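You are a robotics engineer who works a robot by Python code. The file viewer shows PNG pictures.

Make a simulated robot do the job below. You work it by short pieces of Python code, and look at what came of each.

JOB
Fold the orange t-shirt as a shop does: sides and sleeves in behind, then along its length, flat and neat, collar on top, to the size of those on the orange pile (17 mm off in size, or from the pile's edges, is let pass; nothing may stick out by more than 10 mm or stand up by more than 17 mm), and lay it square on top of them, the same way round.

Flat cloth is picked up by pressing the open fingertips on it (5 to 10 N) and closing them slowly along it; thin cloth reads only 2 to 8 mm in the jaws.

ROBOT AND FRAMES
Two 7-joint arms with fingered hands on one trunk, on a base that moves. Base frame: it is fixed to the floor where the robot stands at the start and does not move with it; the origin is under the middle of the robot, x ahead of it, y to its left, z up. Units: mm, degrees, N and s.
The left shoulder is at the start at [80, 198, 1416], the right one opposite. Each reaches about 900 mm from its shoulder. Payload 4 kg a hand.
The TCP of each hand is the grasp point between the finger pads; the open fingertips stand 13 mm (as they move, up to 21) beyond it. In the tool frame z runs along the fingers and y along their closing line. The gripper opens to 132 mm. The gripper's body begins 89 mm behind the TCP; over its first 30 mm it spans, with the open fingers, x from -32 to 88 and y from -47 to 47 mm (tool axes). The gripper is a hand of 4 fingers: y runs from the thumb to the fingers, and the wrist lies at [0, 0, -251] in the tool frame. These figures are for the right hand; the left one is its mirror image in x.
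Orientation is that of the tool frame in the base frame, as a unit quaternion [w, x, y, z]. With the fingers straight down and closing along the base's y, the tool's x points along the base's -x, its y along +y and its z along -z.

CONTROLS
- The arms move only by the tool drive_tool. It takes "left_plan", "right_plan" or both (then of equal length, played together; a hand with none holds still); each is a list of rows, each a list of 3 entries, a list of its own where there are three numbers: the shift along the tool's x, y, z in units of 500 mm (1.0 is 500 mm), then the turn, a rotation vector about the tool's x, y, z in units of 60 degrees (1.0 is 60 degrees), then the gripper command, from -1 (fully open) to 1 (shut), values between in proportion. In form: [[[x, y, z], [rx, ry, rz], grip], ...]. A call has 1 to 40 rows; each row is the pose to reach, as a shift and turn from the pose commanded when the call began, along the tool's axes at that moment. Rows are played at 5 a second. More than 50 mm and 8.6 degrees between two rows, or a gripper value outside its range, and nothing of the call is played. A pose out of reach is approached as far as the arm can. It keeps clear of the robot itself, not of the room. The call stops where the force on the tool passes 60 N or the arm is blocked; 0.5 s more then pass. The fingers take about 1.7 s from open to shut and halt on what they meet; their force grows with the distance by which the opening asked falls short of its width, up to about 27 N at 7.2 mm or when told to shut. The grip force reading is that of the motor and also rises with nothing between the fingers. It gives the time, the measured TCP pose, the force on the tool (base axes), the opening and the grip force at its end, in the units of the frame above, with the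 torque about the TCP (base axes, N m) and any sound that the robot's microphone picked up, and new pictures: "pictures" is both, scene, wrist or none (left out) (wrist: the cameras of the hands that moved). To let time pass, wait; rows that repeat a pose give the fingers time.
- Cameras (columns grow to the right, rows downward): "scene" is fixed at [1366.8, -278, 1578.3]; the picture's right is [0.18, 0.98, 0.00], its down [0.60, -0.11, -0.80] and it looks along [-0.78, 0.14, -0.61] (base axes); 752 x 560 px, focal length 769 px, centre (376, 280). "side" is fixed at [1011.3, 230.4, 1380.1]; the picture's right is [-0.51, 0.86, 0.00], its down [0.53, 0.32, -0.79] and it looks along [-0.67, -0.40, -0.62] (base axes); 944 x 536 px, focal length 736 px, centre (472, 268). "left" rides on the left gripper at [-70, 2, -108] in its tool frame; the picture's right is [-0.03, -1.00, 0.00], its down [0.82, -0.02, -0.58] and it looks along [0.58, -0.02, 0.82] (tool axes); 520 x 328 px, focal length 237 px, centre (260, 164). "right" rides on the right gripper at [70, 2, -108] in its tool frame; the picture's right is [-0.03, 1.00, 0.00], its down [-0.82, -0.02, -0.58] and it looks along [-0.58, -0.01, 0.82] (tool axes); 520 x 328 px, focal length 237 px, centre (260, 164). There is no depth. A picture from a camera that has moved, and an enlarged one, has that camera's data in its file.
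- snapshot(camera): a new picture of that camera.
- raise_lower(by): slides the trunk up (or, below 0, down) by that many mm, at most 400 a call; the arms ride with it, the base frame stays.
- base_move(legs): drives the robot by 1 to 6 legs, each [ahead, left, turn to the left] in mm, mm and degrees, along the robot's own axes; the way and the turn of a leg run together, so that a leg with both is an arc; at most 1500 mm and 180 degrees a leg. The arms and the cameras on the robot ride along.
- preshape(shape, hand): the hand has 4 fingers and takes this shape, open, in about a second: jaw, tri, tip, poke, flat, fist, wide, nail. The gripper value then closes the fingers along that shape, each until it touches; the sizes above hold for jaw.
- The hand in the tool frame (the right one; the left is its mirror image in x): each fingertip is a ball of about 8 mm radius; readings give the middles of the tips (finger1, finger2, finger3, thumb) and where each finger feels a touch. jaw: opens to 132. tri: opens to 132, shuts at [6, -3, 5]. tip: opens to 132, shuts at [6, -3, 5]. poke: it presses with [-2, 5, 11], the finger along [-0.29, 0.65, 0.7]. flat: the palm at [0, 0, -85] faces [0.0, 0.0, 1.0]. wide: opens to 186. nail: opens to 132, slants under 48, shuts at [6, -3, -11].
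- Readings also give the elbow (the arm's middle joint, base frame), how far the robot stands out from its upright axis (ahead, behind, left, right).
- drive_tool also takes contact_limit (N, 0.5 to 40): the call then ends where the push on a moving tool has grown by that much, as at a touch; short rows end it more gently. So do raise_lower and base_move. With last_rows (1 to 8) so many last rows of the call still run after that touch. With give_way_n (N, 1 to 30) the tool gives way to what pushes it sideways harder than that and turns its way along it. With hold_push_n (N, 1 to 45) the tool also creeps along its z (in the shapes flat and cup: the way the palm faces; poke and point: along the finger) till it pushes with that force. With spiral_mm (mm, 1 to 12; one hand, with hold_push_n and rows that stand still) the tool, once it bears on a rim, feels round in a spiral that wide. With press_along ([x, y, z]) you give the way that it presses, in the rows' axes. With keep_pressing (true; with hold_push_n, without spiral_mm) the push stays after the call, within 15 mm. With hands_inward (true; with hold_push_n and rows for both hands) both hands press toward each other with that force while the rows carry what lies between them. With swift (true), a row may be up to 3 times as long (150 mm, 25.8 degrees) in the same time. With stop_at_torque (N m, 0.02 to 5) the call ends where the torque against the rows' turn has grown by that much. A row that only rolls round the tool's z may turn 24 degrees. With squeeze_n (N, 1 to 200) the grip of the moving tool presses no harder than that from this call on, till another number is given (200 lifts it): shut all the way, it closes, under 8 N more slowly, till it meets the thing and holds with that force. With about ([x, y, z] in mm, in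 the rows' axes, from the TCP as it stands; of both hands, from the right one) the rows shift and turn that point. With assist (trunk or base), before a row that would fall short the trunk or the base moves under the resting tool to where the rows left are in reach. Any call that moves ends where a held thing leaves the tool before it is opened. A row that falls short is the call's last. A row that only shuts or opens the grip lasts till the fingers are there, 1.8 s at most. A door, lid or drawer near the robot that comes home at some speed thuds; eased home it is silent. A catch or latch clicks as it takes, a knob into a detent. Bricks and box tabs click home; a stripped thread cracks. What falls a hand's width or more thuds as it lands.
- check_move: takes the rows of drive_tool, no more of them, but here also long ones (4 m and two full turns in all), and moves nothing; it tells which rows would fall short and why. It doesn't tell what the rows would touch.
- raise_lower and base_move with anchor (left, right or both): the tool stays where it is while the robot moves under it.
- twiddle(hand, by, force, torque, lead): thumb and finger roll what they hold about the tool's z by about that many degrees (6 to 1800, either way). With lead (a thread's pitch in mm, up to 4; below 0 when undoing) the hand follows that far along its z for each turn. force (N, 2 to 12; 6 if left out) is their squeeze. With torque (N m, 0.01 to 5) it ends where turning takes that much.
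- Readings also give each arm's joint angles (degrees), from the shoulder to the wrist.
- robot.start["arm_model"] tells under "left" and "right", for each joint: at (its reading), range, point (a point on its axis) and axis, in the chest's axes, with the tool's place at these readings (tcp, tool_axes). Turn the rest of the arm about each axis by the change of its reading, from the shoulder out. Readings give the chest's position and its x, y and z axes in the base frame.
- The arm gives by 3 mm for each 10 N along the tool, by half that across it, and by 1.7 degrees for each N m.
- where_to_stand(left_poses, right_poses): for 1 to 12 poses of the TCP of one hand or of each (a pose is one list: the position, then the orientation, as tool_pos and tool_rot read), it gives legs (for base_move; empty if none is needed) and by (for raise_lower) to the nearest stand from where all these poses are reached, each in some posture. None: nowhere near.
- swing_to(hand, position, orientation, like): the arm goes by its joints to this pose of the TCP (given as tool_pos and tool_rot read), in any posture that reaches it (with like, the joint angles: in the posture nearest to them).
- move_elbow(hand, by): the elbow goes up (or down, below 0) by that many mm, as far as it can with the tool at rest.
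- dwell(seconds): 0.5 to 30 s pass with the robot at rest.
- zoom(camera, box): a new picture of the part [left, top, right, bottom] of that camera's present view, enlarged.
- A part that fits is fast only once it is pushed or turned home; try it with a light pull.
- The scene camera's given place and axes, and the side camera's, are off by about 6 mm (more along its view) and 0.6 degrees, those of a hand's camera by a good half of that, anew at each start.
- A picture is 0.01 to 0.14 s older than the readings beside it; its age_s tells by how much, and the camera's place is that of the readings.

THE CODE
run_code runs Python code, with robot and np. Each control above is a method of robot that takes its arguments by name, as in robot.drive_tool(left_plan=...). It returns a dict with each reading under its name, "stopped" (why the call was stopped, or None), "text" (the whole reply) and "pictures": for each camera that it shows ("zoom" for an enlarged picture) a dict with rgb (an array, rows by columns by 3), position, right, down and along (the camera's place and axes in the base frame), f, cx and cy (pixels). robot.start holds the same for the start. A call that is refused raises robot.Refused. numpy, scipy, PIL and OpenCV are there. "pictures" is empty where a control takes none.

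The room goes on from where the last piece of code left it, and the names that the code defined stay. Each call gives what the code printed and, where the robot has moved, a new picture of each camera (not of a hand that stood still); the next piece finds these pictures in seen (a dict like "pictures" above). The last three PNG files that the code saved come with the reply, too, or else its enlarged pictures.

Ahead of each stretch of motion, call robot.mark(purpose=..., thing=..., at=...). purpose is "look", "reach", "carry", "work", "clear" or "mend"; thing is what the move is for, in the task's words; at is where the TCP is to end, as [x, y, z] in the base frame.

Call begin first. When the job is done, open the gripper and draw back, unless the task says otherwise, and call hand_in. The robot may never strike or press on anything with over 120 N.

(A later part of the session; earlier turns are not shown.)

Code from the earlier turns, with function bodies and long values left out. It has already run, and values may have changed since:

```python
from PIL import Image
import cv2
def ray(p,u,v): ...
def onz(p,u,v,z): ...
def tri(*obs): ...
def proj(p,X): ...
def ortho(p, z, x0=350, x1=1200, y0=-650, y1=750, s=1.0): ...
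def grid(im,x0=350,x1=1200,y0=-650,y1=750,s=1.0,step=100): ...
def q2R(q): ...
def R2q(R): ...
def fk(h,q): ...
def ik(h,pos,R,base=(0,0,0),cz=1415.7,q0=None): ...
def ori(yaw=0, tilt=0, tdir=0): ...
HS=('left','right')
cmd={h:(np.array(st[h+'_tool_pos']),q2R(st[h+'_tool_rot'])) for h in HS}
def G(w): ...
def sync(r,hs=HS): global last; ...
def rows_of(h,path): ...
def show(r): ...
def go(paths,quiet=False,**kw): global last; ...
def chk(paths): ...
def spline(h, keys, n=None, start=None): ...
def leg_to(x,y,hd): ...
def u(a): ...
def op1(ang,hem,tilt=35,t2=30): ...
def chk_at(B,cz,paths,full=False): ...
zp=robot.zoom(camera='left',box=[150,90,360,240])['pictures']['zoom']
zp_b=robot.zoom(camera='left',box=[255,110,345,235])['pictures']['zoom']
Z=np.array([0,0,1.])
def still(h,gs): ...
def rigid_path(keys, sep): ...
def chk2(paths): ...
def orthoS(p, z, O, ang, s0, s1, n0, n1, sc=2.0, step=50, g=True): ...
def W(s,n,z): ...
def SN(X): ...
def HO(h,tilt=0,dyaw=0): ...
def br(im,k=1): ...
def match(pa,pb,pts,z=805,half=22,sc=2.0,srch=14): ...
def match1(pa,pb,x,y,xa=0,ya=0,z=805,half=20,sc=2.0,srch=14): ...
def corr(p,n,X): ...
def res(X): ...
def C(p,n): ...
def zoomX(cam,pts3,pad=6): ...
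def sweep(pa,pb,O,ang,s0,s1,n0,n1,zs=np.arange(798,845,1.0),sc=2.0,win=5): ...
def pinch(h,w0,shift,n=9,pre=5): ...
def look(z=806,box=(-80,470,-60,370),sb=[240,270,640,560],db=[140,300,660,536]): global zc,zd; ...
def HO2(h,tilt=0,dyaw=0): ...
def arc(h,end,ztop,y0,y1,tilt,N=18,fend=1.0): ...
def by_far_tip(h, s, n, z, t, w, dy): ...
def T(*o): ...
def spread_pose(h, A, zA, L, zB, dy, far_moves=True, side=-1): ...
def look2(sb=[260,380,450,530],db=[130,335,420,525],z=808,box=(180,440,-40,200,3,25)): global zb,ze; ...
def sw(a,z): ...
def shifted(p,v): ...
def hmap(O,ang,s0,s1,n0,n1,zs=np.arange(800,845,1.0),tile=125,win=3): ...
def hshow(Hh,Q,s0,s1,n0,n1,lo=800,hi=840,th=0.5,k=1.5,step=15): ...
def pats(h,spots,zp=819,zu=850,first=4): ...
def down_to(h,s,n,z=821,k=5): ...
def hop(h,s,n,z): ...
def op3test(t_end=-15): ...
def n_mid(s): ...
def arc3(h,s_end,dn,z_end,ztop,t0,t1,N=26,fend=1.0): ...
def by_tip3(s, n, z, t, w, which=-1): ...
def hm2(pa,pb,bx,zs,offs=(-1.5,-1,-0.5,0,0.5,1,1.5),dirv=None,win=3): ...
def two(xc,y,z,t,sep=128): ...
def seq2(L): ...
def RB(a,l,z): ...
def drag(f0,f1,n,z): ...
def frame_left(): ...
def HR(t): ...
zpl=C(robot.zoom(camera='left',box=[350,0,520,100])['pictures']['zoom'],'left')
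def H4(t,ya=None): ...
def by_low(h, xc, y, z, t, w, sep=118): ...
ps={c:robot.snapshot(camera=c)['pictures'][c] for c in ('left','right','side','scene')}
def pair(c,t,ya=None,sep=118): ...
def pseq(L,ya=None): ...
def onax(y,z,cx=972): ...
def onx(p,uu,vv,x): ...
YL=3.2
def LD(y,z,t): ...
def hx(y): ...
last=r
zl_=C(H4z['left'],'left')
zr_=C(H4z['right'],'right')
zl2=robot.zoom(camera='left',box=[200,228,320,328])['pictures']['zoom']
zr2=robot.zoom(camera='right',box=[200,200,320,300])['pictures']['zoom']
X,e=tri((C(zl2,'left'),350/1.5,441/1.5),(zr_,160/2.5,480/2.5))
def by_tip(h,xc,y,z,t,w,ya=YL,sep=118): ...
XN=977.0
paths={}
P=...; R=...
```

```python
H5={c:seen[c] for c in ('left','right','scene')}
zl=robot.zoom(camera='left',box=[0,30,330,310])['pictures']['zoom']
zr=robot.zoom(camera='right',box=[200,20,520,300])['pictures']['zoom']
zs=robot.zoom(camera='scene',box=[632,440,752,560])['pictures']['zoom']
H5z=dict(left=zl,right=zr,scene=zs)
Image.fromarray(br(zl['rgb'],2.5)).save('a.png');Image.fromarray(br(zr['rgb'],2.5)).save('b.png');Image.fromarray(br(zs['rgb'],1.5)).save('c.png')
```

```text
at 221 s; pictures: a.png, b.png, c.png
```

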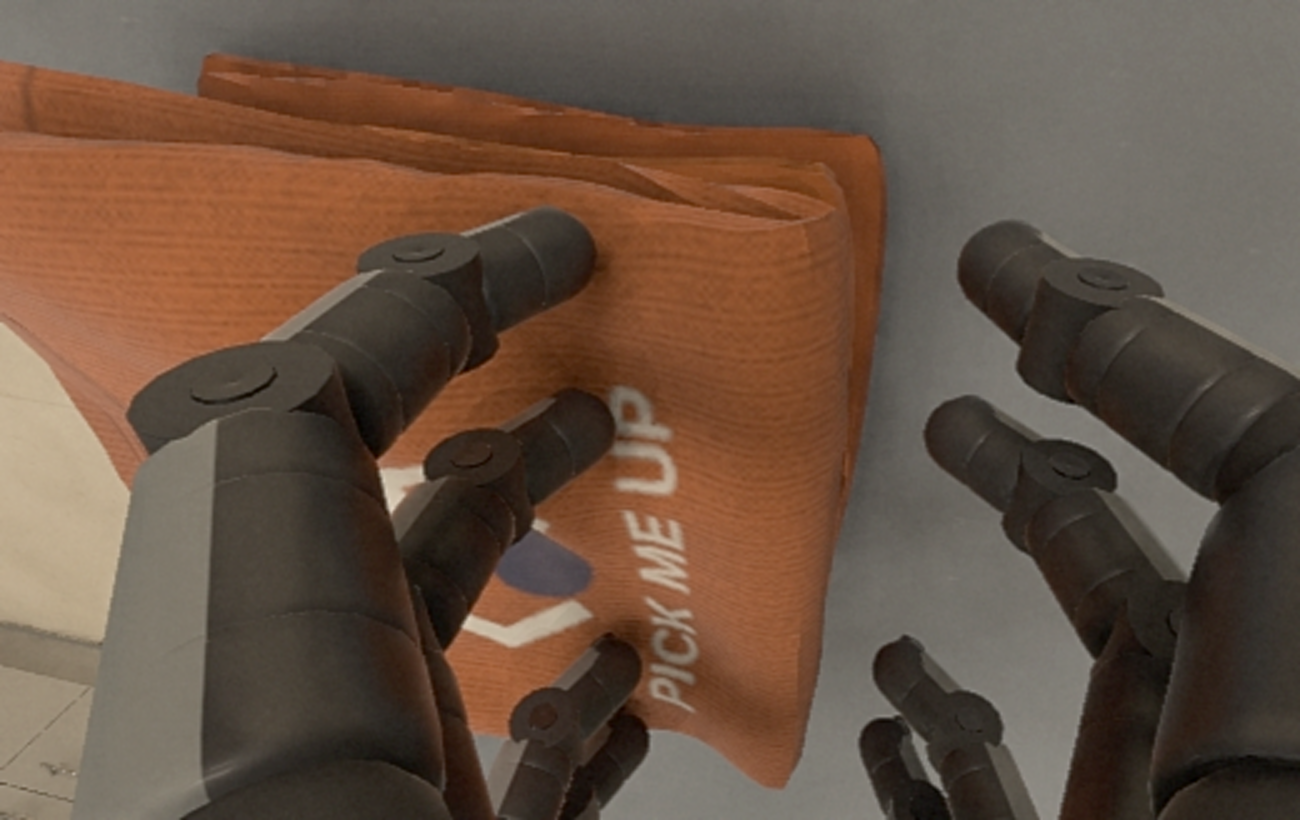

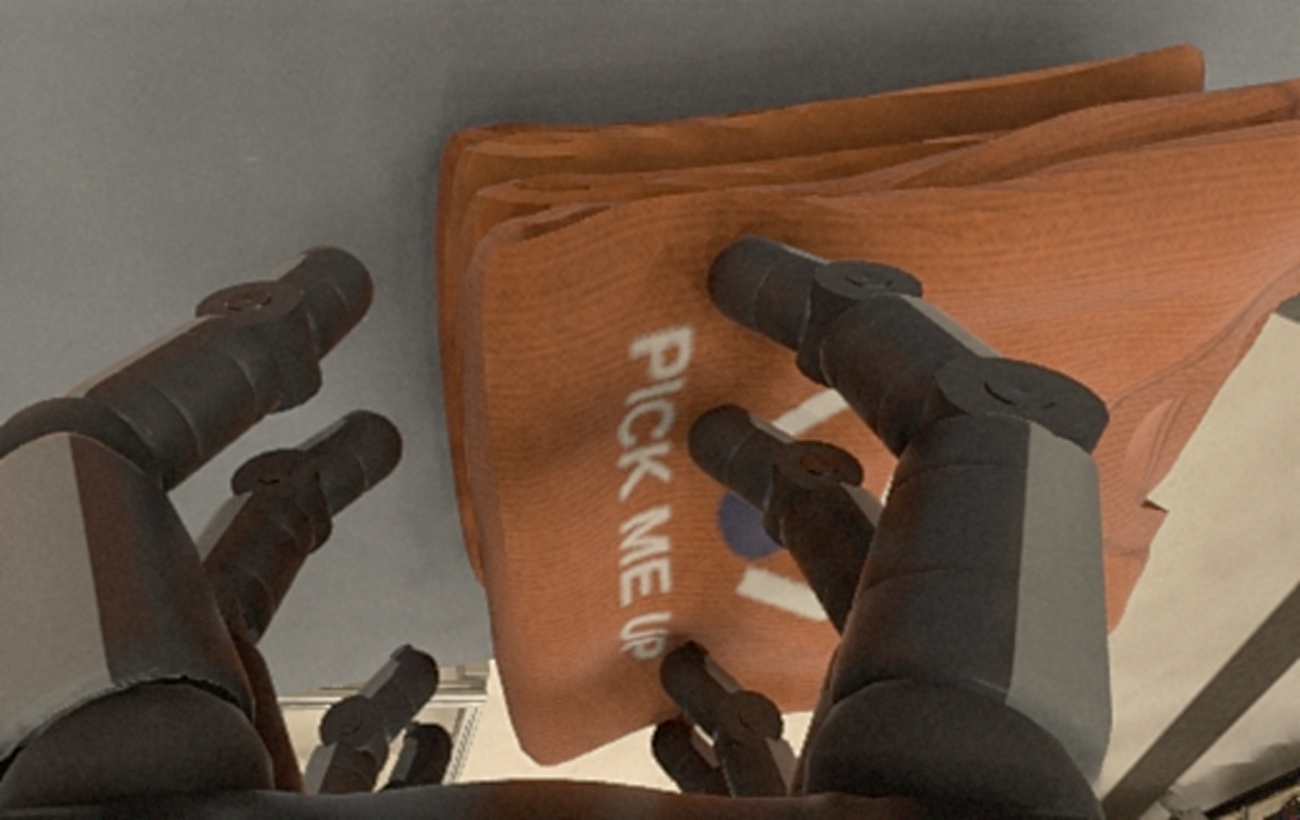

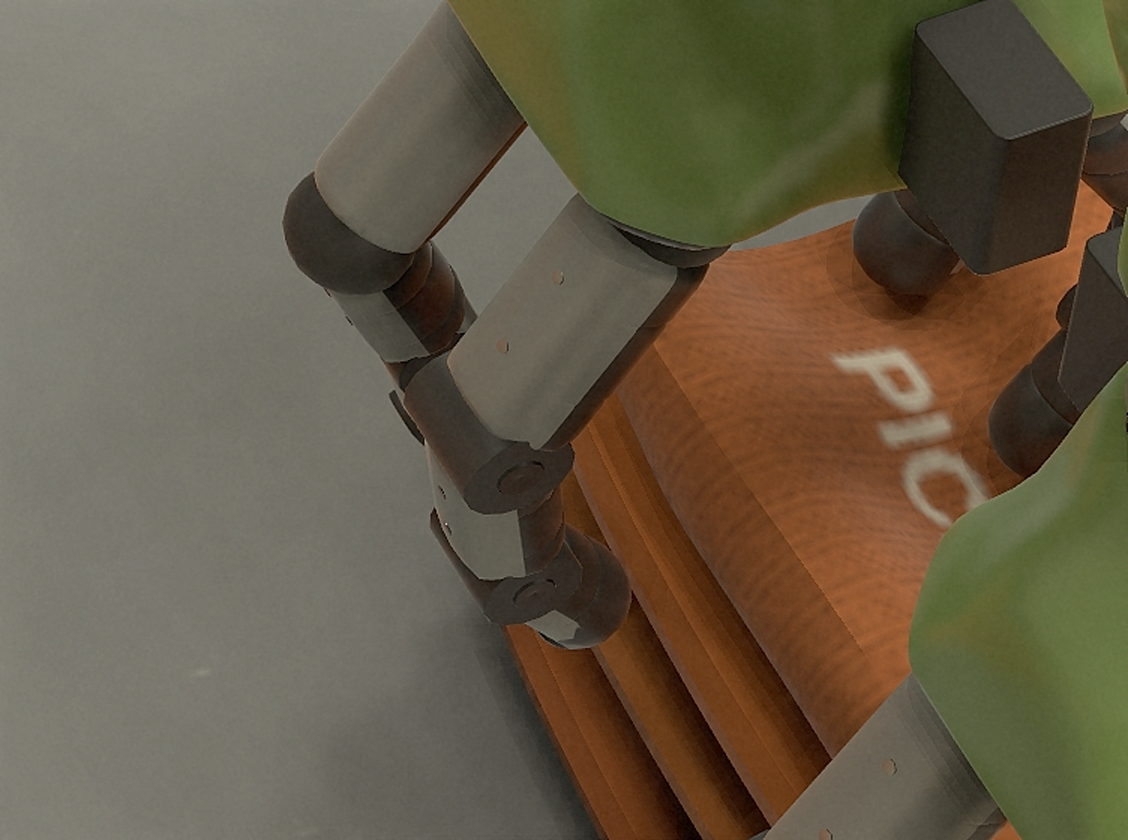

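```python
zl_=C(H5z['left'],'left');zr_=C(H5z['right'],'right');zs_=C(H5z['scene'],'scene')
T=lambda a,b:tri((zl_,a[0]/2.5,a[1]/2.5),(zr_,b[0]/2.5,b[1]/2.5))
print('far corner top',T((805,223),(545,765)))
print('near corner top',T((780,788),(497,243)))
print('P bottom',T((693,712),(632,338)),' UP end',T((617,390),(662,657)))
print('P scene',tri((zr_,632/2.5,338/2.5),(zs_,835/1.5,357/1.5)))
print(zl_['position'],zr_['position'])
ims=[np.array(grid(br(ortho(C(H5[h],h),878,850,1100,130,450,2.5)),850,1100,130,450,2.5,20)) for h in HS]
Image.fromarray(np.hstack(ims)).save('c.png')
```

```text
far corner top (array([1064.5,  158. ,  885.2]), [1.8, 1.8])
near corner top (array([890.1, 143.2, 890.2]), [1.3, 1.3])
P bottom (array([912.1, 171.3, 885.5]), [0.5, 0.5])  UP end (array([1021. ,  192.6,  882.1]), [1.4, 1.4])
P scene (array([913.4, 173.1, 884. ]), [0.7, 0.7])
[1107.61132741  146.0674149   993.11107652] [ 848.21821613  129.05143959 1000.83656504]
at 221 s; pictures: c.png
```

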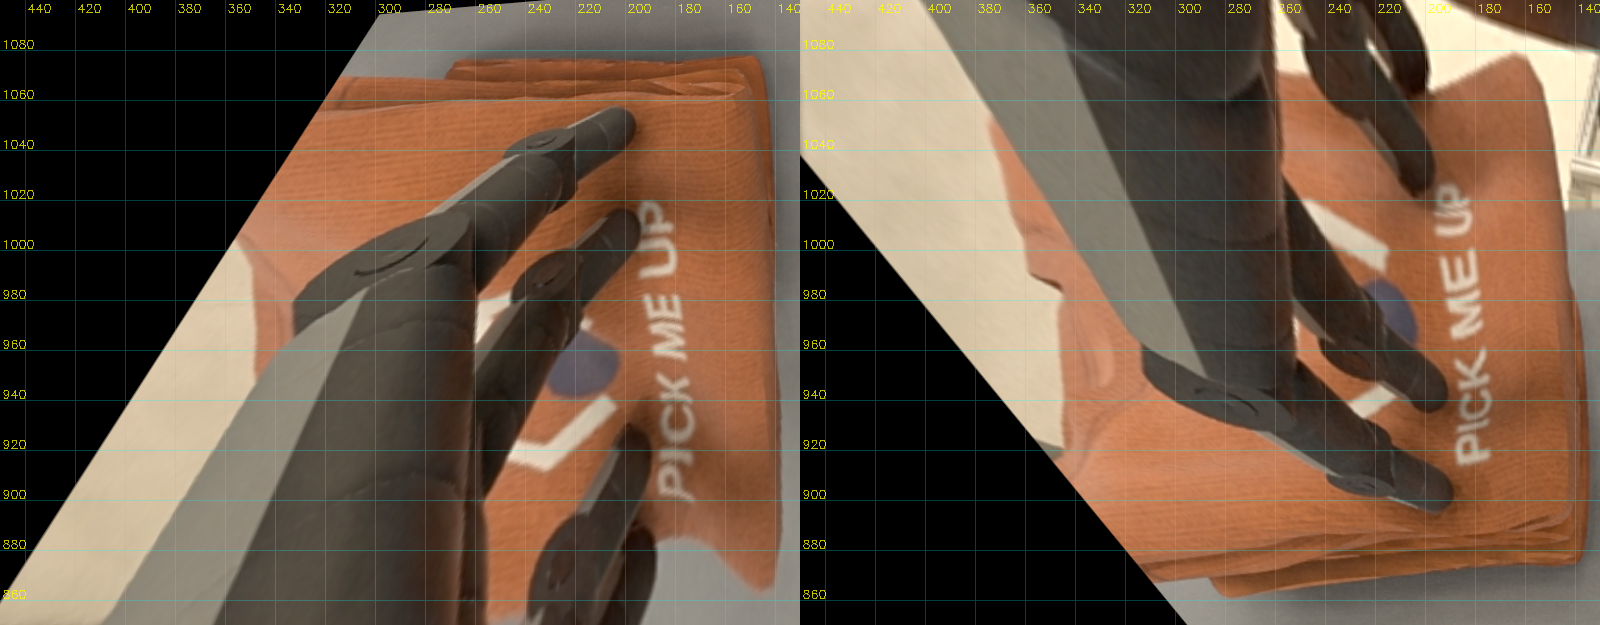

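```python
def crop(p,box,k=7):
    l,t,r_,b=box;return cv2.resize(p['rgb'][t:b,l:r_],None,fx=k,fy=k,interpolation=cv2.INTER_CUBIC)
now=robot.snapshot(camera='scene')['pictures']['scene']
box=(650,460,752,560)
A=crop(ps['scene'],box);B=crop(now,box)
for im in (A,B):
    for x in range(0,im.shape[1],70): cv2.line(im,(x,0),(x,im.shape[0]),(0,255,255),1)
    for y in range(0,im.shape[0],70): cv2.line(im,(0,y),(im.shape[1],y),(0,255,255),1)
Image.fromarray(br(np.hstack([A,B]))).save('a.png')
```

```text
at 221 s; pictures: a.png
```

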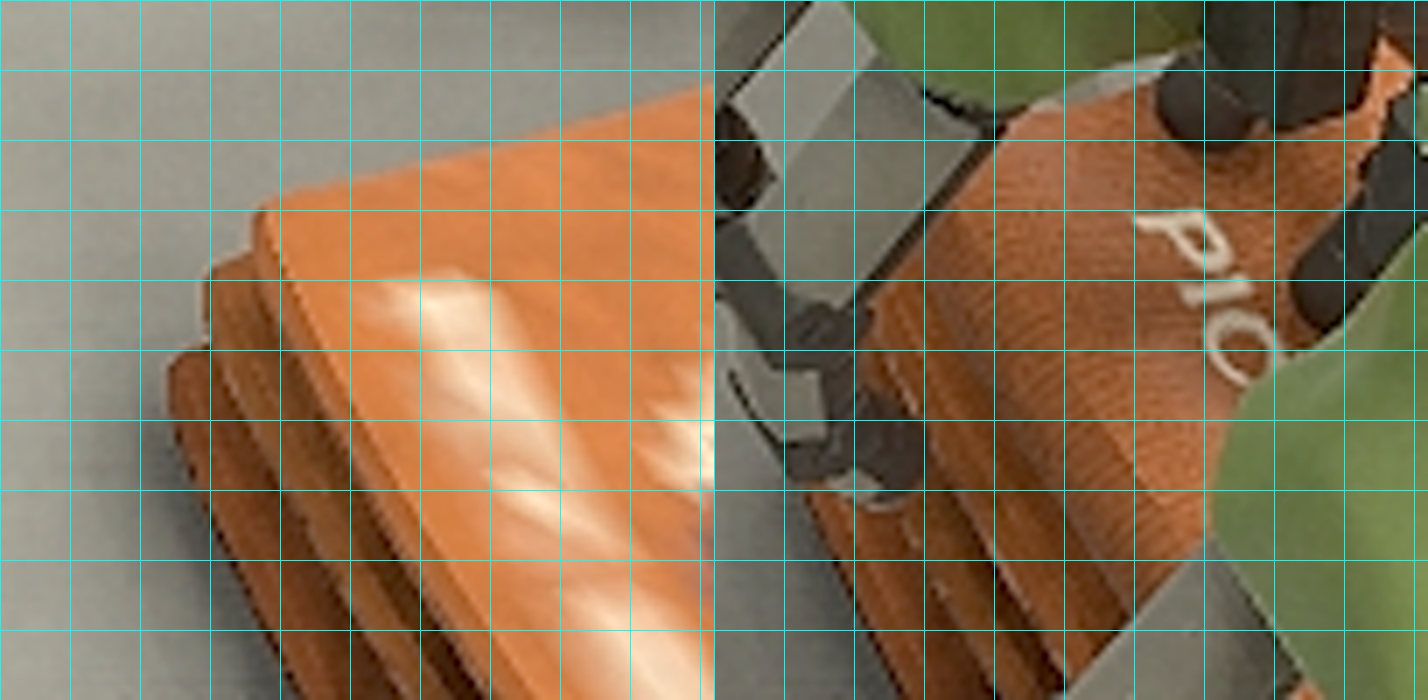

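```python
def pr2(c,t,sep,ya=2.0): return pair(c,t,ya,sep)
K=[(3,pair((978,160,925),-10,YL,122),G(70)),(11,pr2((970,262,990),3,215),G(125))]
paths={h:spline(h,[(n,*p[h],g) for n,p,g in K]) for h in HS}
if chk2(paths):
    robot.mark(purpose='clear',thing='folded orange t-shirt',at=[float(v) for v in paths['left'][-1][0]])
    r=go(paths)
```

```text
ok
t 223.9 stopped None base [936.5, 722.4, -88.7] chest z 1359.1
  left [1076.4, 266.0, 987.9] [0.002, -0.019, 0.999, -0.026] F [-1.6, 2.9, 1.6] open 124.4 gf 0.0 q [-11.2, -26.8, 80.7, 62.0, 118.6, 148.3, -48.8] el [1124.0, 568.0, 1139.0]
  right [861.4, 258.9, 987.9] [0.0, -0.018, 1.0, -0.025] F [-1.9, 0.5, 0.4] open 123.7 gf 0.0 q [-16.5, -17.7, 67.4, 70.4, 108.0, 160.6, -55.7] el [774.0, 542.0, 1118.0]
at 224 s; pictures: scene, right, left, side
```

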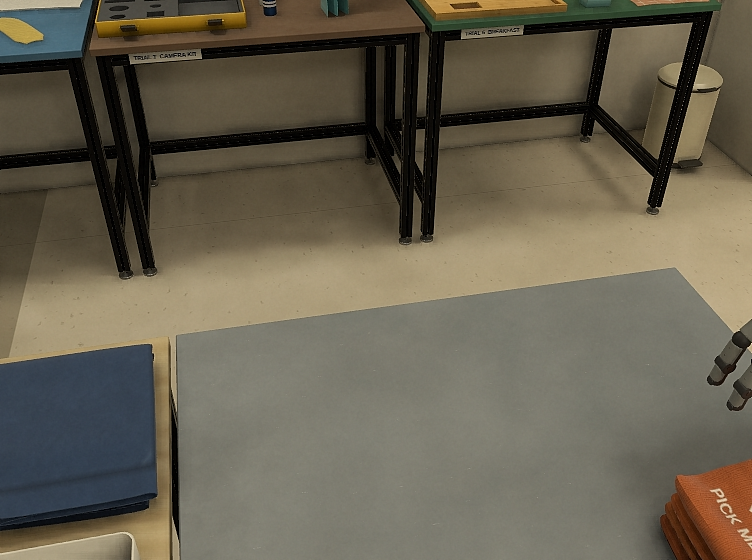

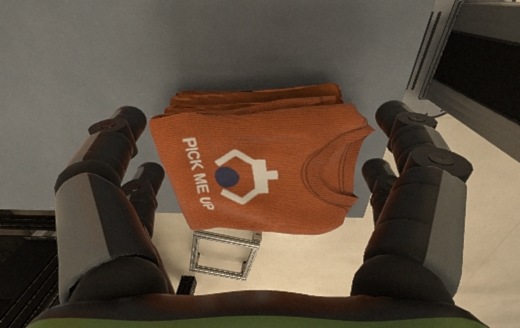

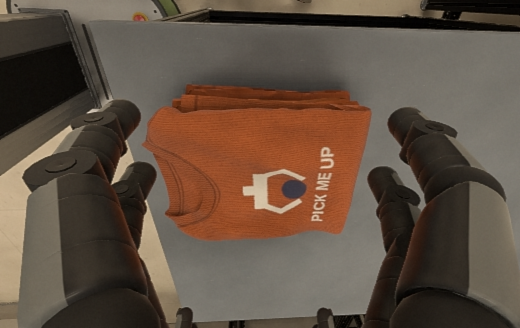

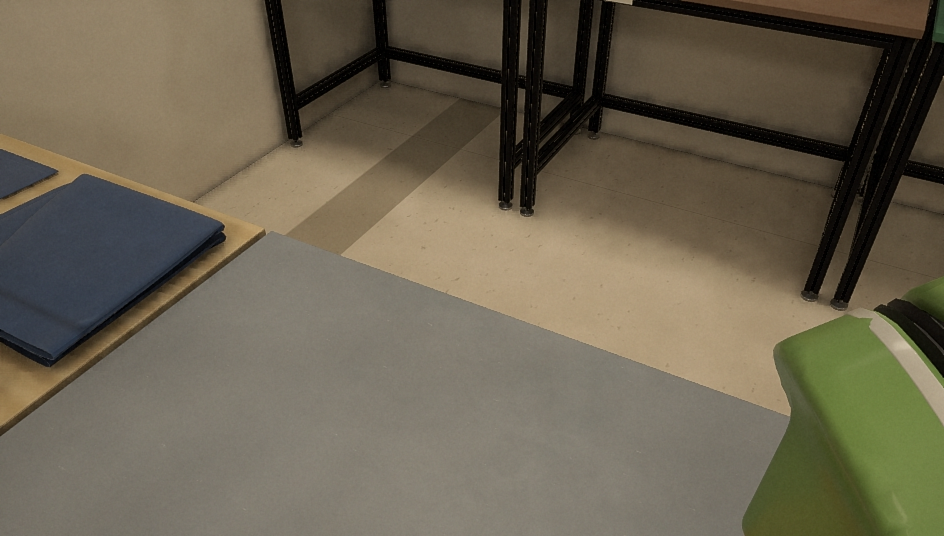

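```python
H6={c:seen[c] for c in ('left','right','scene')}
zl=robot.zoom(camera='left',box=[130,75,385,250])['pictures']['zoom']
zr=robot.zoom(camera='right',box=[135,72,390,247])['pictures']['zoom']
zs=robot.zoom(camera='scene',box=[632,440,752,560])['pictures']['zoom']
H6z=dict(left=zl,right=zr,scene=zs)
Image.fromarray(br(zl['rgb'],2.5)).save('a.png');Image.fromarray(br(zr['rgb'],2.5)).save('b.png');Image.fromarray(br(zs['rgb'],1.5)).save('c.png')
```

```text
at 224 s; pictures: a.png, b.png, c.png
```

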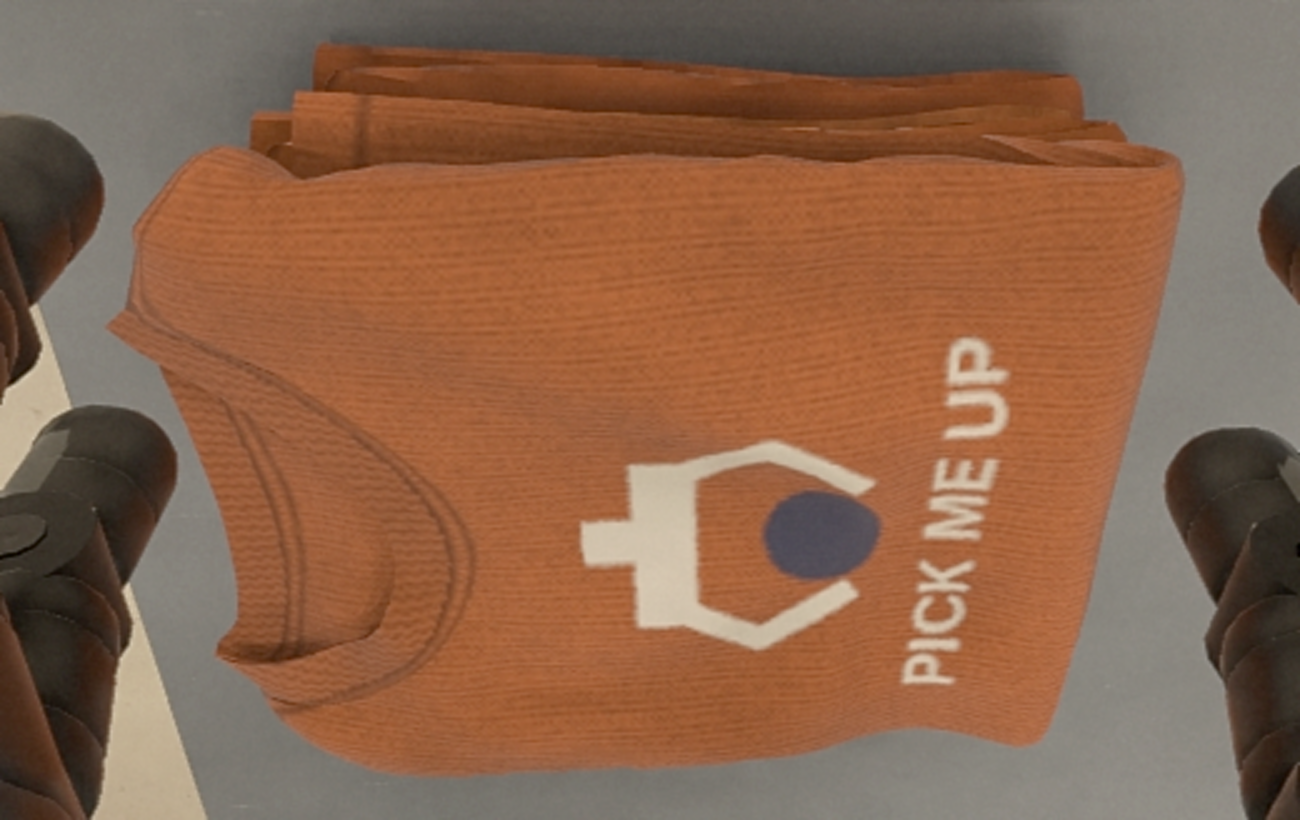

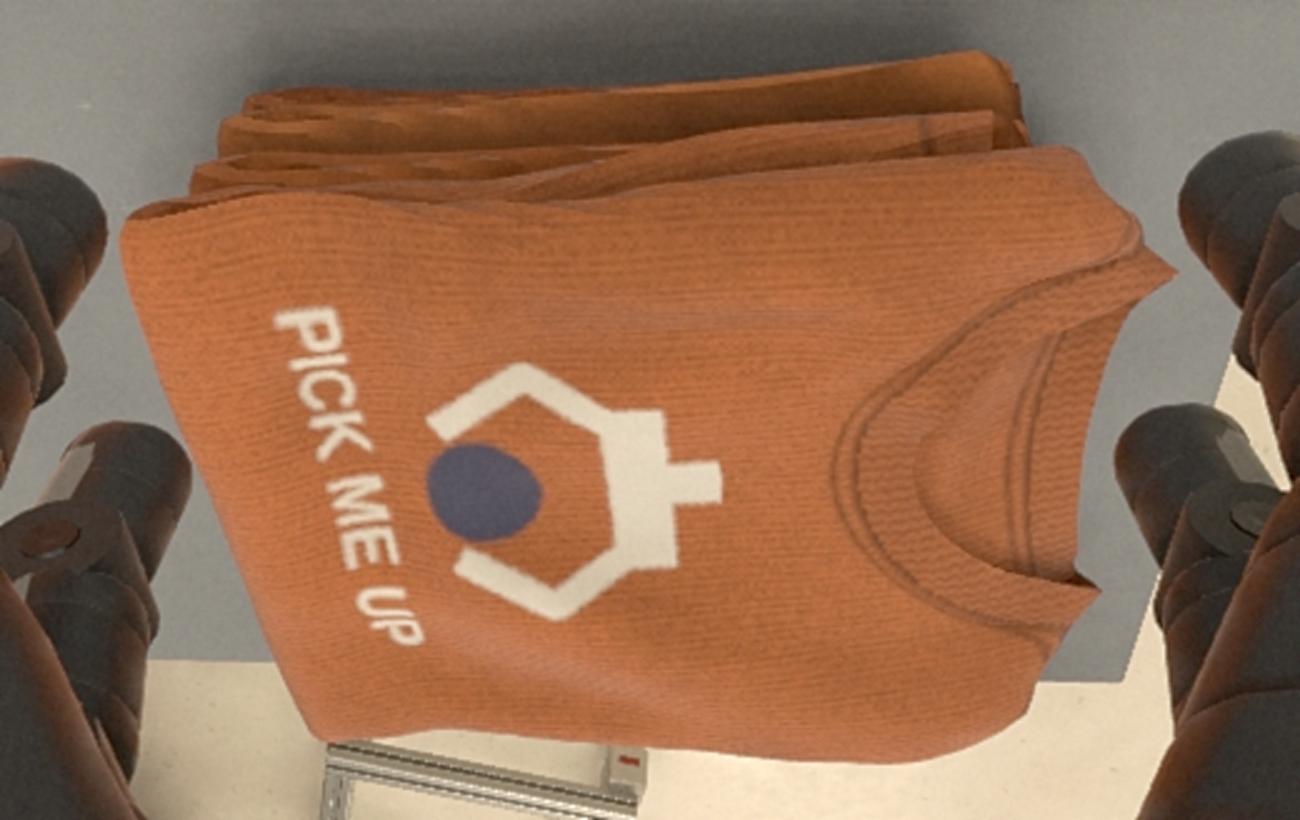

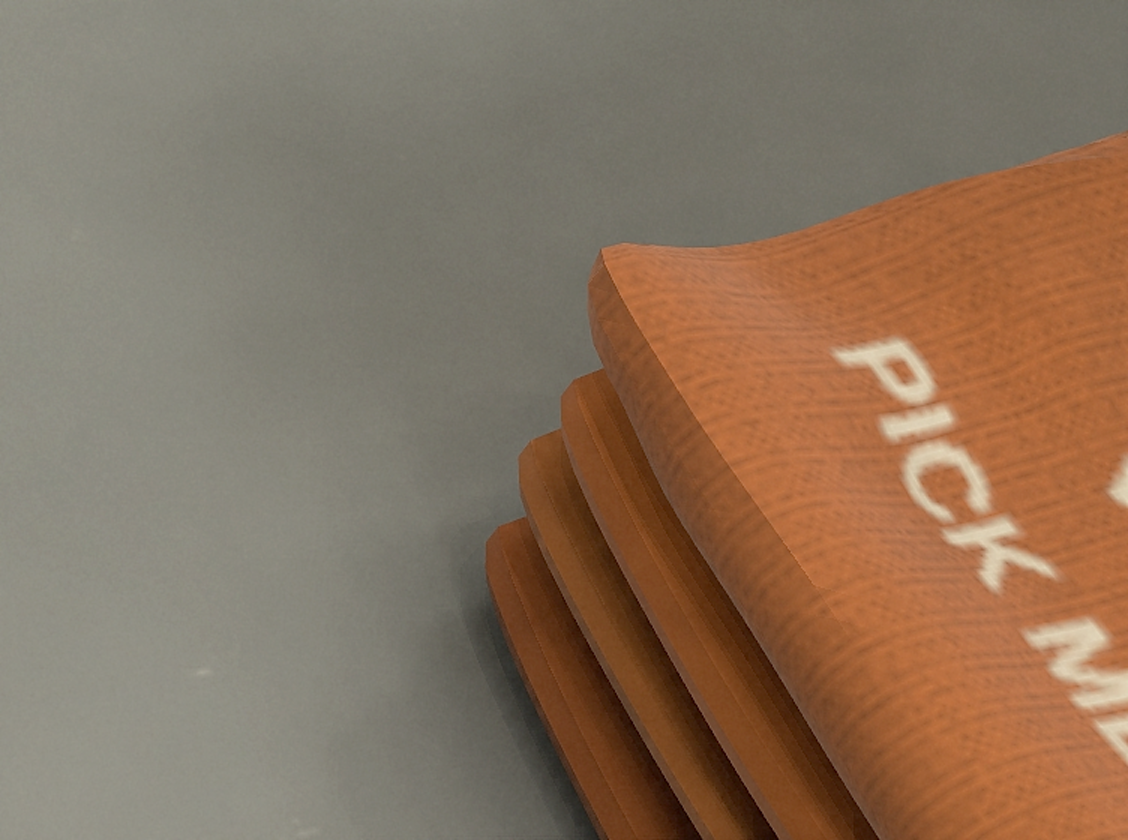

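```python
zl_=C(H6z['left'],'left');zr_=C(H6z['right'],'right');zs_=C(H6z['scene'],'scene')
T=lambda a,b:tri((zl_,a[0]/2.5,a[1]/2.5),(zr_,b[0]/2.5,b[1]/2.5))
F=dict(tip_far=((107,327),(1102,591)),tip_near=((217,655),(1178,272)),sh_far=((135,232),(1028,712)),
 nose_far=((1176,168),(318,738)),nose_near=((1035,742),(128,220)),
 logo_top1=((581,523),(722,501)),logo_top2=((584,565),(719,462)),logo_b1=((628,465),(678,567)),logo_b2=((638,627),(663,410)),
 logo_e1=((773,440),(556,621)),logo_e2=((757,650),(523,362)),logo_f1=((875,485),(454,570)),logo_f2=((859,595),(426,419)),
 P=((953,684),(275,318)),neck_seam=((474,560),(833,478)),neck_in=((392,580),(915,465)))
for k,(a,b) in F.items(): print(k,*T(a,b))
S=lambda a,b:tri((zr_,a[0]/2.5,a[1]/2.5),(zs_,b[0]/1.5,b[1]/1.5))
print('scene: nose corner',*S((128,218),(606,248)),' P',*S((275,318),(832,352)))
print('pile3 corner',*S((195,168),(574,381)),'pile2',*S((223,121),(531,441)),'pile1',*S((248,98),(498,528)))
print(zl_['position'],zr_['position'])
for nm,(p,uu,vv,zz) in dict(Lhem=(zl_,296,93,(855,862,870)),Lp3hem=(zl_,252,115,(845,)),Lp1=(zl_,317,45,(812,)),Lp1f=(zl_,1075,76,(815,)),Lp3f=(zl_,1118,125,(853,)),Rhem=(zr_,993,111,(855,862,870)),Rp2=(zr_,980,52,(832,)),Rsh=(zr_,1075,150,(870,880)),Lsh=(zl_,222,146,(865,875))).items():
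    print(nm,[onz(p,uu/2.5,vv/2.5,z).round(0).tolist() for z in zz])
```

```text
tip_far [1006.7  384.6  864.6] [0.2, 0.2]
tip_near [903.8 374.4 869.8] [0.0, 0.0]
sh_far [1039.5  366.8  881.5] [0.5, 0.5]
nose_far [1064.2  156.3  884.7] [0.7, 0.7]
nose_near [891.4 142.5 888.9] [1.7, 1.7]
logo_top1 [965.4 274.4 882.8] [0.5, 0.5]
logo_top2 [952.4 273.1 883.8] [0.3, 0.3]
logo_b1 [985.9 264.  885.6] [0.6, 0.6]
logo_b2 [934.9 258.9 888. ] [0.6, 0.6]
logo_e1 [999.9 232.4 893.5] [0.7, 0.7]
logo_e2 [924.6 226.3 885.9] [0.6, 0.6]
logo_f1 [985.8 206.  891. ] [0.7, 0.7]
logo_f2 [943.4 201.3 883.8] [0.8, 0.8]
P [914.3 170.8 888.1] [0.9, 0.9]
neck_seam [954.8 300.7 885.2] [0.6, 0.6]
neck_in [948.9 320.3 886.4] [0.2, 0.2]
scene: nose corner [890.6 145.2 889.3] [0.6, 0.6]  P [914.5 171.5 887.5] [0.1, 0.1]
pile3 corner [892.3 147.  857.5] [0.5, 0.5] pile2 [888.4 146.8 836.6] [0.4, 0.4] pile1 [889.9 145.5 815.3] [0.4, 0.4]
[1144.64717712  276.77902851 1093.50912017] [ 788.48661379  263.34139065 1101.55710525]
Lhem [[1061.0, 337.0, 855.0], [1063.0, 336.0, 862.0], [1066.0, 334.0, 870.0]]
Lp3hem [[1052.0, 350.0, 845.0]]
Lp1 [[1058.0, 342.0, 812.0]]
Lp1f [[1061.0, 150.0, 815.0]]
Lp3f [[1062.0, 154.0, 853.0]]
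Rhem [[873.0, 330.0, 855.0], [871.0, 328.0, 862.0], [868.0, 326.0, 870.0]]
Rp2 [[867.0, 331.0, 832.0]]
Rsh [[876.0, 345.0, 870.0], [872.0, 341.0, 880.0]]
Lsh [[1052.0, 351.0, 865.0], [1056.0, 348.0, 875.0]]
at 224 s; pictures: none, as the robot has not moved
```

```python
def hires(cam,box,k=4):
    # stitched picture of the box at k times, with camera data
    l,t,r_,b=box;W,Hh=520/k,328/k
    base=robot.snapshot(camera=cam)['pictures'][cam]
    out=dict(base);out['f']=base['f']*k;out['cx']=(base['cx']-l)*k;out['cy']=(base['cy']-t)*k
    acc=np.zeros((int((b-t)*k),int((r_-l)*k),3),np.float32);wt=np.zeros(acc.shape[:2],np.float32)
    U,V=np.meshgrid(np.arange(acc.shape[1]),np.arange(acc.shape[0]))
    nx=int(np.ceil((r_-l-12)/(W-12)));ny=int(np.ceil((b-t-10)/(Hh-10)))
    for x in np.linspace(l,r_-W,nx):
        for y in np.linspace(t,b-Hh,ny):
            z=robot.zoom(camera=cam,box=[int(x),int(y),int(x+W),int(y+Hh)])['pictures']['zoom']
            s=z['f']/out['f'];uu=((U-out['cx'])*s+z['cx']).astype(np.float32);vv=((V-out['cy'])*s+z['cy']).astype(np.float32)
            w=np.clip(np.minimum(np.minimum(uu,519-uu),np.minimum(vv,327-vv))/20,0,1)
            acc+=cv2.remap(z['rgb'],uu,vv,cv2.INTER_CUBIC).astype(np.float32)*w[...,None];wt+=w
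    out['rgb']=np.clip(acc/np.maximum(wt,1e-6)[...,None],0,255).astype(np.uint8)
    return out
HL=hires('left',(132,76,378,246));HR=hires('right',(140,76,386,246))
HLc,HRc=C(HL,'left'),C(HR,'right')
def hmap(a,b,fn='a.png',z0=850,z1=910,lo=865,hi=900):
    zs=np.arange(z0,z1,0.5)
    Hh,Sc=sweep(a,b,(0,0),0,860,1075,135,395,zs=zs,sc=3.0,win=5)
    col=cv2.applyColorMap(np.clip((Hh-lo)/(hi-lo)*255,0,255).astype(np.uint8),cv2.COLORMAP_JET)[...,::-1].copy()
    col[Sc<0.2]//=3
    for y in range(150,395,15):
        for x in range(875,1075,15):
            i,j=int((395-y)*3),int((x-860)*3)
            if Sc[i,j]>0.2: cv2.putText(col,'%d'%(Hh[i,j]-800),(j-9,i+4),0,0.4,(0,0,0),1)
    for y in range(150,395,30): cv2.putText(col,str(y),(0,int((395-y)*3)+4),0,0.4,(255,255,255),1)
    for x in range(875,1075,30): cv2.putText(col,str(x),(int((x-860)*3)-12,10),0,0.4,(255,255,255),1)
    Image.fromarray(cv2.resize(col,None,fx=1.3,fy=1.3)).save(fn);return Hh,Sc
Hh,Sc=hmap(HLc,HRc)
Image.fromarray(br(HL['rgb'],1.4)).save('b.png');Image.fromarray(br(HR['rgb'],1.4)).save('c.png')
```

```text
at 224 s; pictures: a.png, b.png, c.png
```

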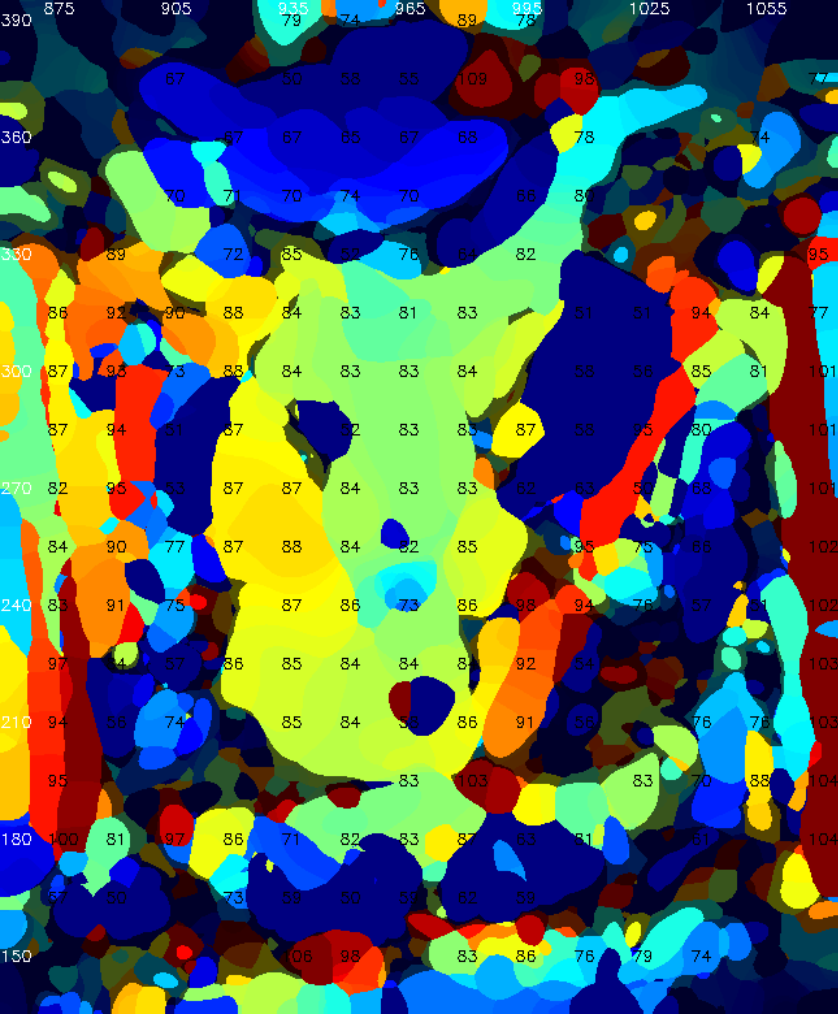

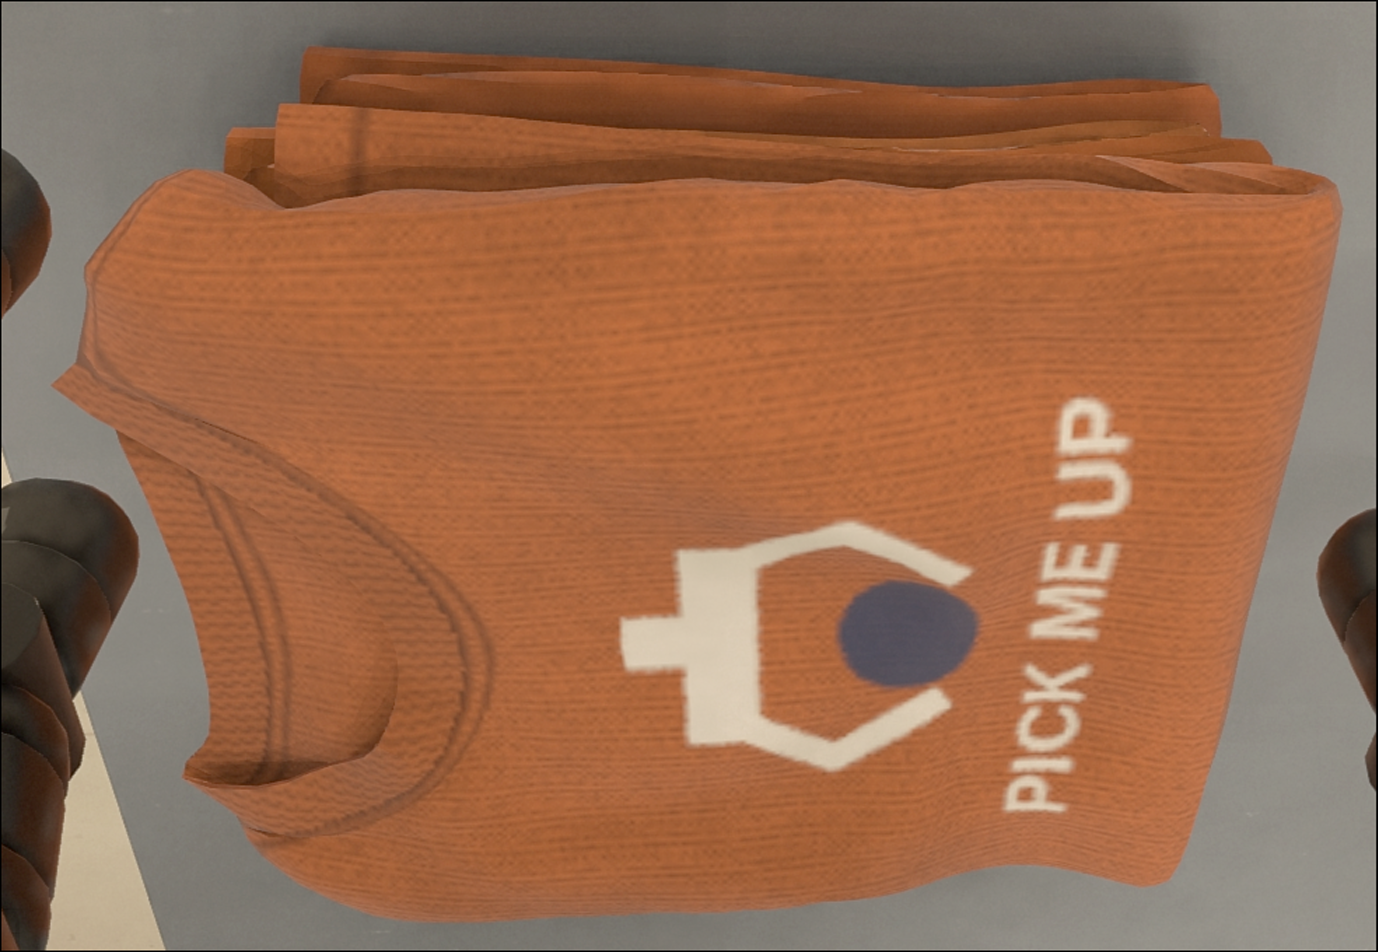

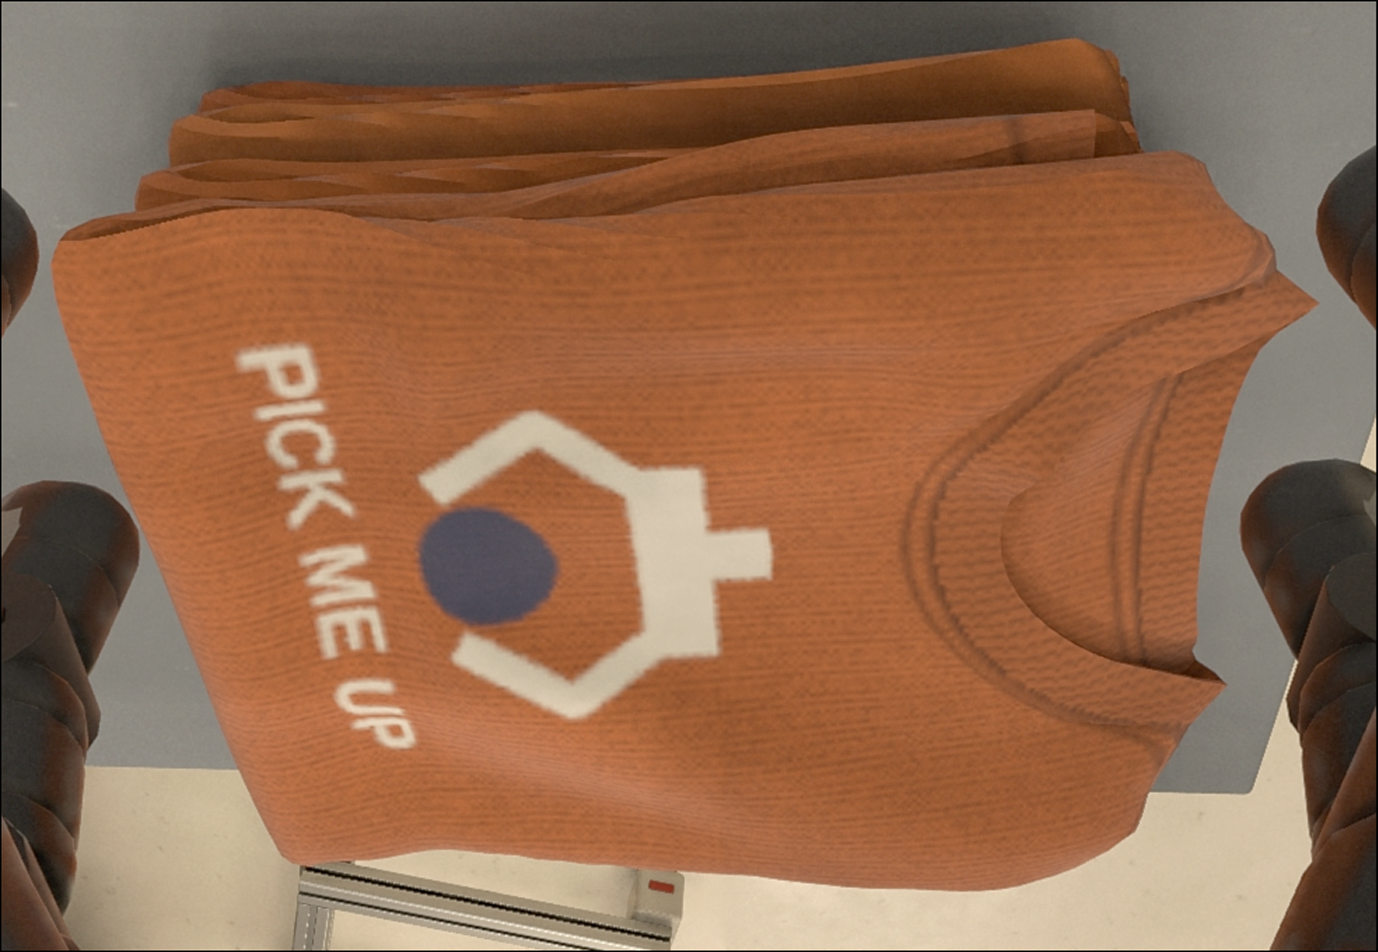

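```python
def walk(o,name,depth=0):
    if isinstance(o,dict):
        if 'rgb' in o and 'position' in o: yield name,o
        elif depth<3:
            for k,v in o.items(): yield from walk(v,f'{name}[{k!r}]',depth+1)
    elif isinstance(o,(list,tuple)) and depth<3 and len(o)<30:
        for i,v in enumerate(o): yield from walk(v,f'{name}[{i}]',depth+1)
cands=[];seenid=set()
for k,v in list(globals().items()):
    if k.startswith('__'): continue
    for nm,p in walk(v,k):
        if id(p['rgb']) in seenid: continue
        seenid.add(id(p['rgb']))
        X=np.array([[914,380,850],[1012,385,850]],float);z=(X-np.array(p['position']))@np.array(p['along'])
        uv=proj(p,X);Hh_,W_=p['rgb'].shape[:2]
        vis=(z>0)&(uv[:,0]>5)&(uv[:,0]<W_-5)&(uv[:,1]>5)&(uv[:,1]<Hh_-5)
        if vis.any(): cands.append((nm,p));print(nm,np.round(p['position']).tolist(),round(p['f']),vis.tolist(),round(float(z[0]/p['f']),2))
```

```text
seen['right'] [789.0, 263.0, 1098.0] 237 [True, True] 1.14
seen['left'] [1145.0, 275.0, 1094.0] 237 [True, True] 1.36
st['pictures']['right'] [319.0, -242.0, 1138.0] 237 [False, True] 2.4
p [1145.0, 277.0, 1094.0] 445 [True, True] 0.72
ps['right'] [578.0, 518.0, 874.0] 237 [True, False] 1.28
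P1['right'] [612.0, -266.0, 1137.0] 237 [True, True] 2.19
P2['left'] [738.0, 226.0, 1148.0] 237 [True, True] 1.54
zp [738.0, 226.0, 1148.0] 519 [True, True] 0.7
zp_b [738.0, 226.0, 1148.0] 623 [True, True] 0.59
P3['left'] [444.0, -39.0, 1107.0] 237 [True, True] 2.08
zr [789.0, 263.0, 1098.0] 445 [True, True] 0.61
H3['left'] [1095.0, 285.0, 1072.0] 237 [True, True] 1.23
H3['right'] [836.0, 270.0, 1076.0] 237 [True, True] 1.02
Pe['left'] [703.0, 476.0, 1041.0] 237 [True, False] 0.92
HR [789.0, 263.0, 1098.0] 950 [True, True] 0.28
P13['right'] [492.0, 585.0, 1047.0] 237 [True, True] 1.93
P13['left'] [933.0, 598.0, 1041.0] 237 [True, False] 0.96
zpl [933.0, 600.0, 1040.0] 726 [True, False] 0.31
P14['right'] [578.0, 518.0, 874.0] 237 [True, False] 1.28
H1['right'] [578.0, 467.0, 1152.0] 237 [True, True] 1.86
H1z['right'] [579.0, 466.0, 1152.0] 288 [True, True] 1.53
H2['left'] [1105.0, 467.0, 1163.0] 237 [True, True] 1.58
H2['right'] [847.0, 460.0, 1166.0] 237 [True, True] 1.28
H2z['left'] [1105.0, 467.0, 1163.0] 433 [True, True] 0.87
H2z['right'] [847.0, 460.0, 1166.0] 433 [True, True] 0.7
H3a['left'] [1105.0, 467.0, 1118.0] 237 [True, True] 1.44
H3a['right'] [846.0, 460.0, 1121.0] 237 [True, True] 1.13
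H3z['left'] [1095.0, 283.0, 1071.0] 649 [False, True] 0.45
H3z['right'] [837.0, 269.0, 1075.0] 649 [True, False] 0.37
H4_['left'] [1104.0, 159.0, 980.0] 237 [True, True] 1.18
H4_['right'] [847.0, 142.0, 984.0] 237 [True, True] 0.96
H4z['left'] [1104.0, 159.0, 980.0] 487 [False, True] 0.58
H4z['right'] [847.0, 142.0, 984.0] 487 [True, False] 0.47
H5['left'] [1108.0, 144.0, 993.0] 237 [True, False] 1.07
H5['right'] [849.0, 129.0, 997.0] 237 [False, True] 0.84
H5z['left'] [1108.0, 144.0, 993.0] 278 [True, False] 0.91
H5z['right'] [849.0, 129.0, 997.0] 278 [False, True] 0.71
H6['left'] [1145.0, 275.0, 1094.0] 237 [True, True] 1.36
H6['right'] [789.0, 263.0, 1098.0] 237 [True, True] 1.14
HL [1145.0, 275.0, 1094.0] 950 [True, True] 0.34
at 224 s; pictures: none, as the robot has not moved
```

```python
Image.fromarray(br(zp_b['rgb'],2.5)).save('a.png');Image.fromarray(br(zp['rgb'],2.5)).save('b.png');Image.fromarray(br(zpl['rgb'],2.5)).save('c.png')
for q in (zp,zp_b,zpl): print(q['position'],q['cx'],q['cy'])
```

```text
[ 737.5  225.8 1147.8] 270.9 161.8
[ 737.5  225.8 1147.8] 155.0 141.7
[ 932.65253586  599.5029117  1040.02812114] -275.3 501.6
at 224 s; pictures: a.png, b.png, c.png
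```

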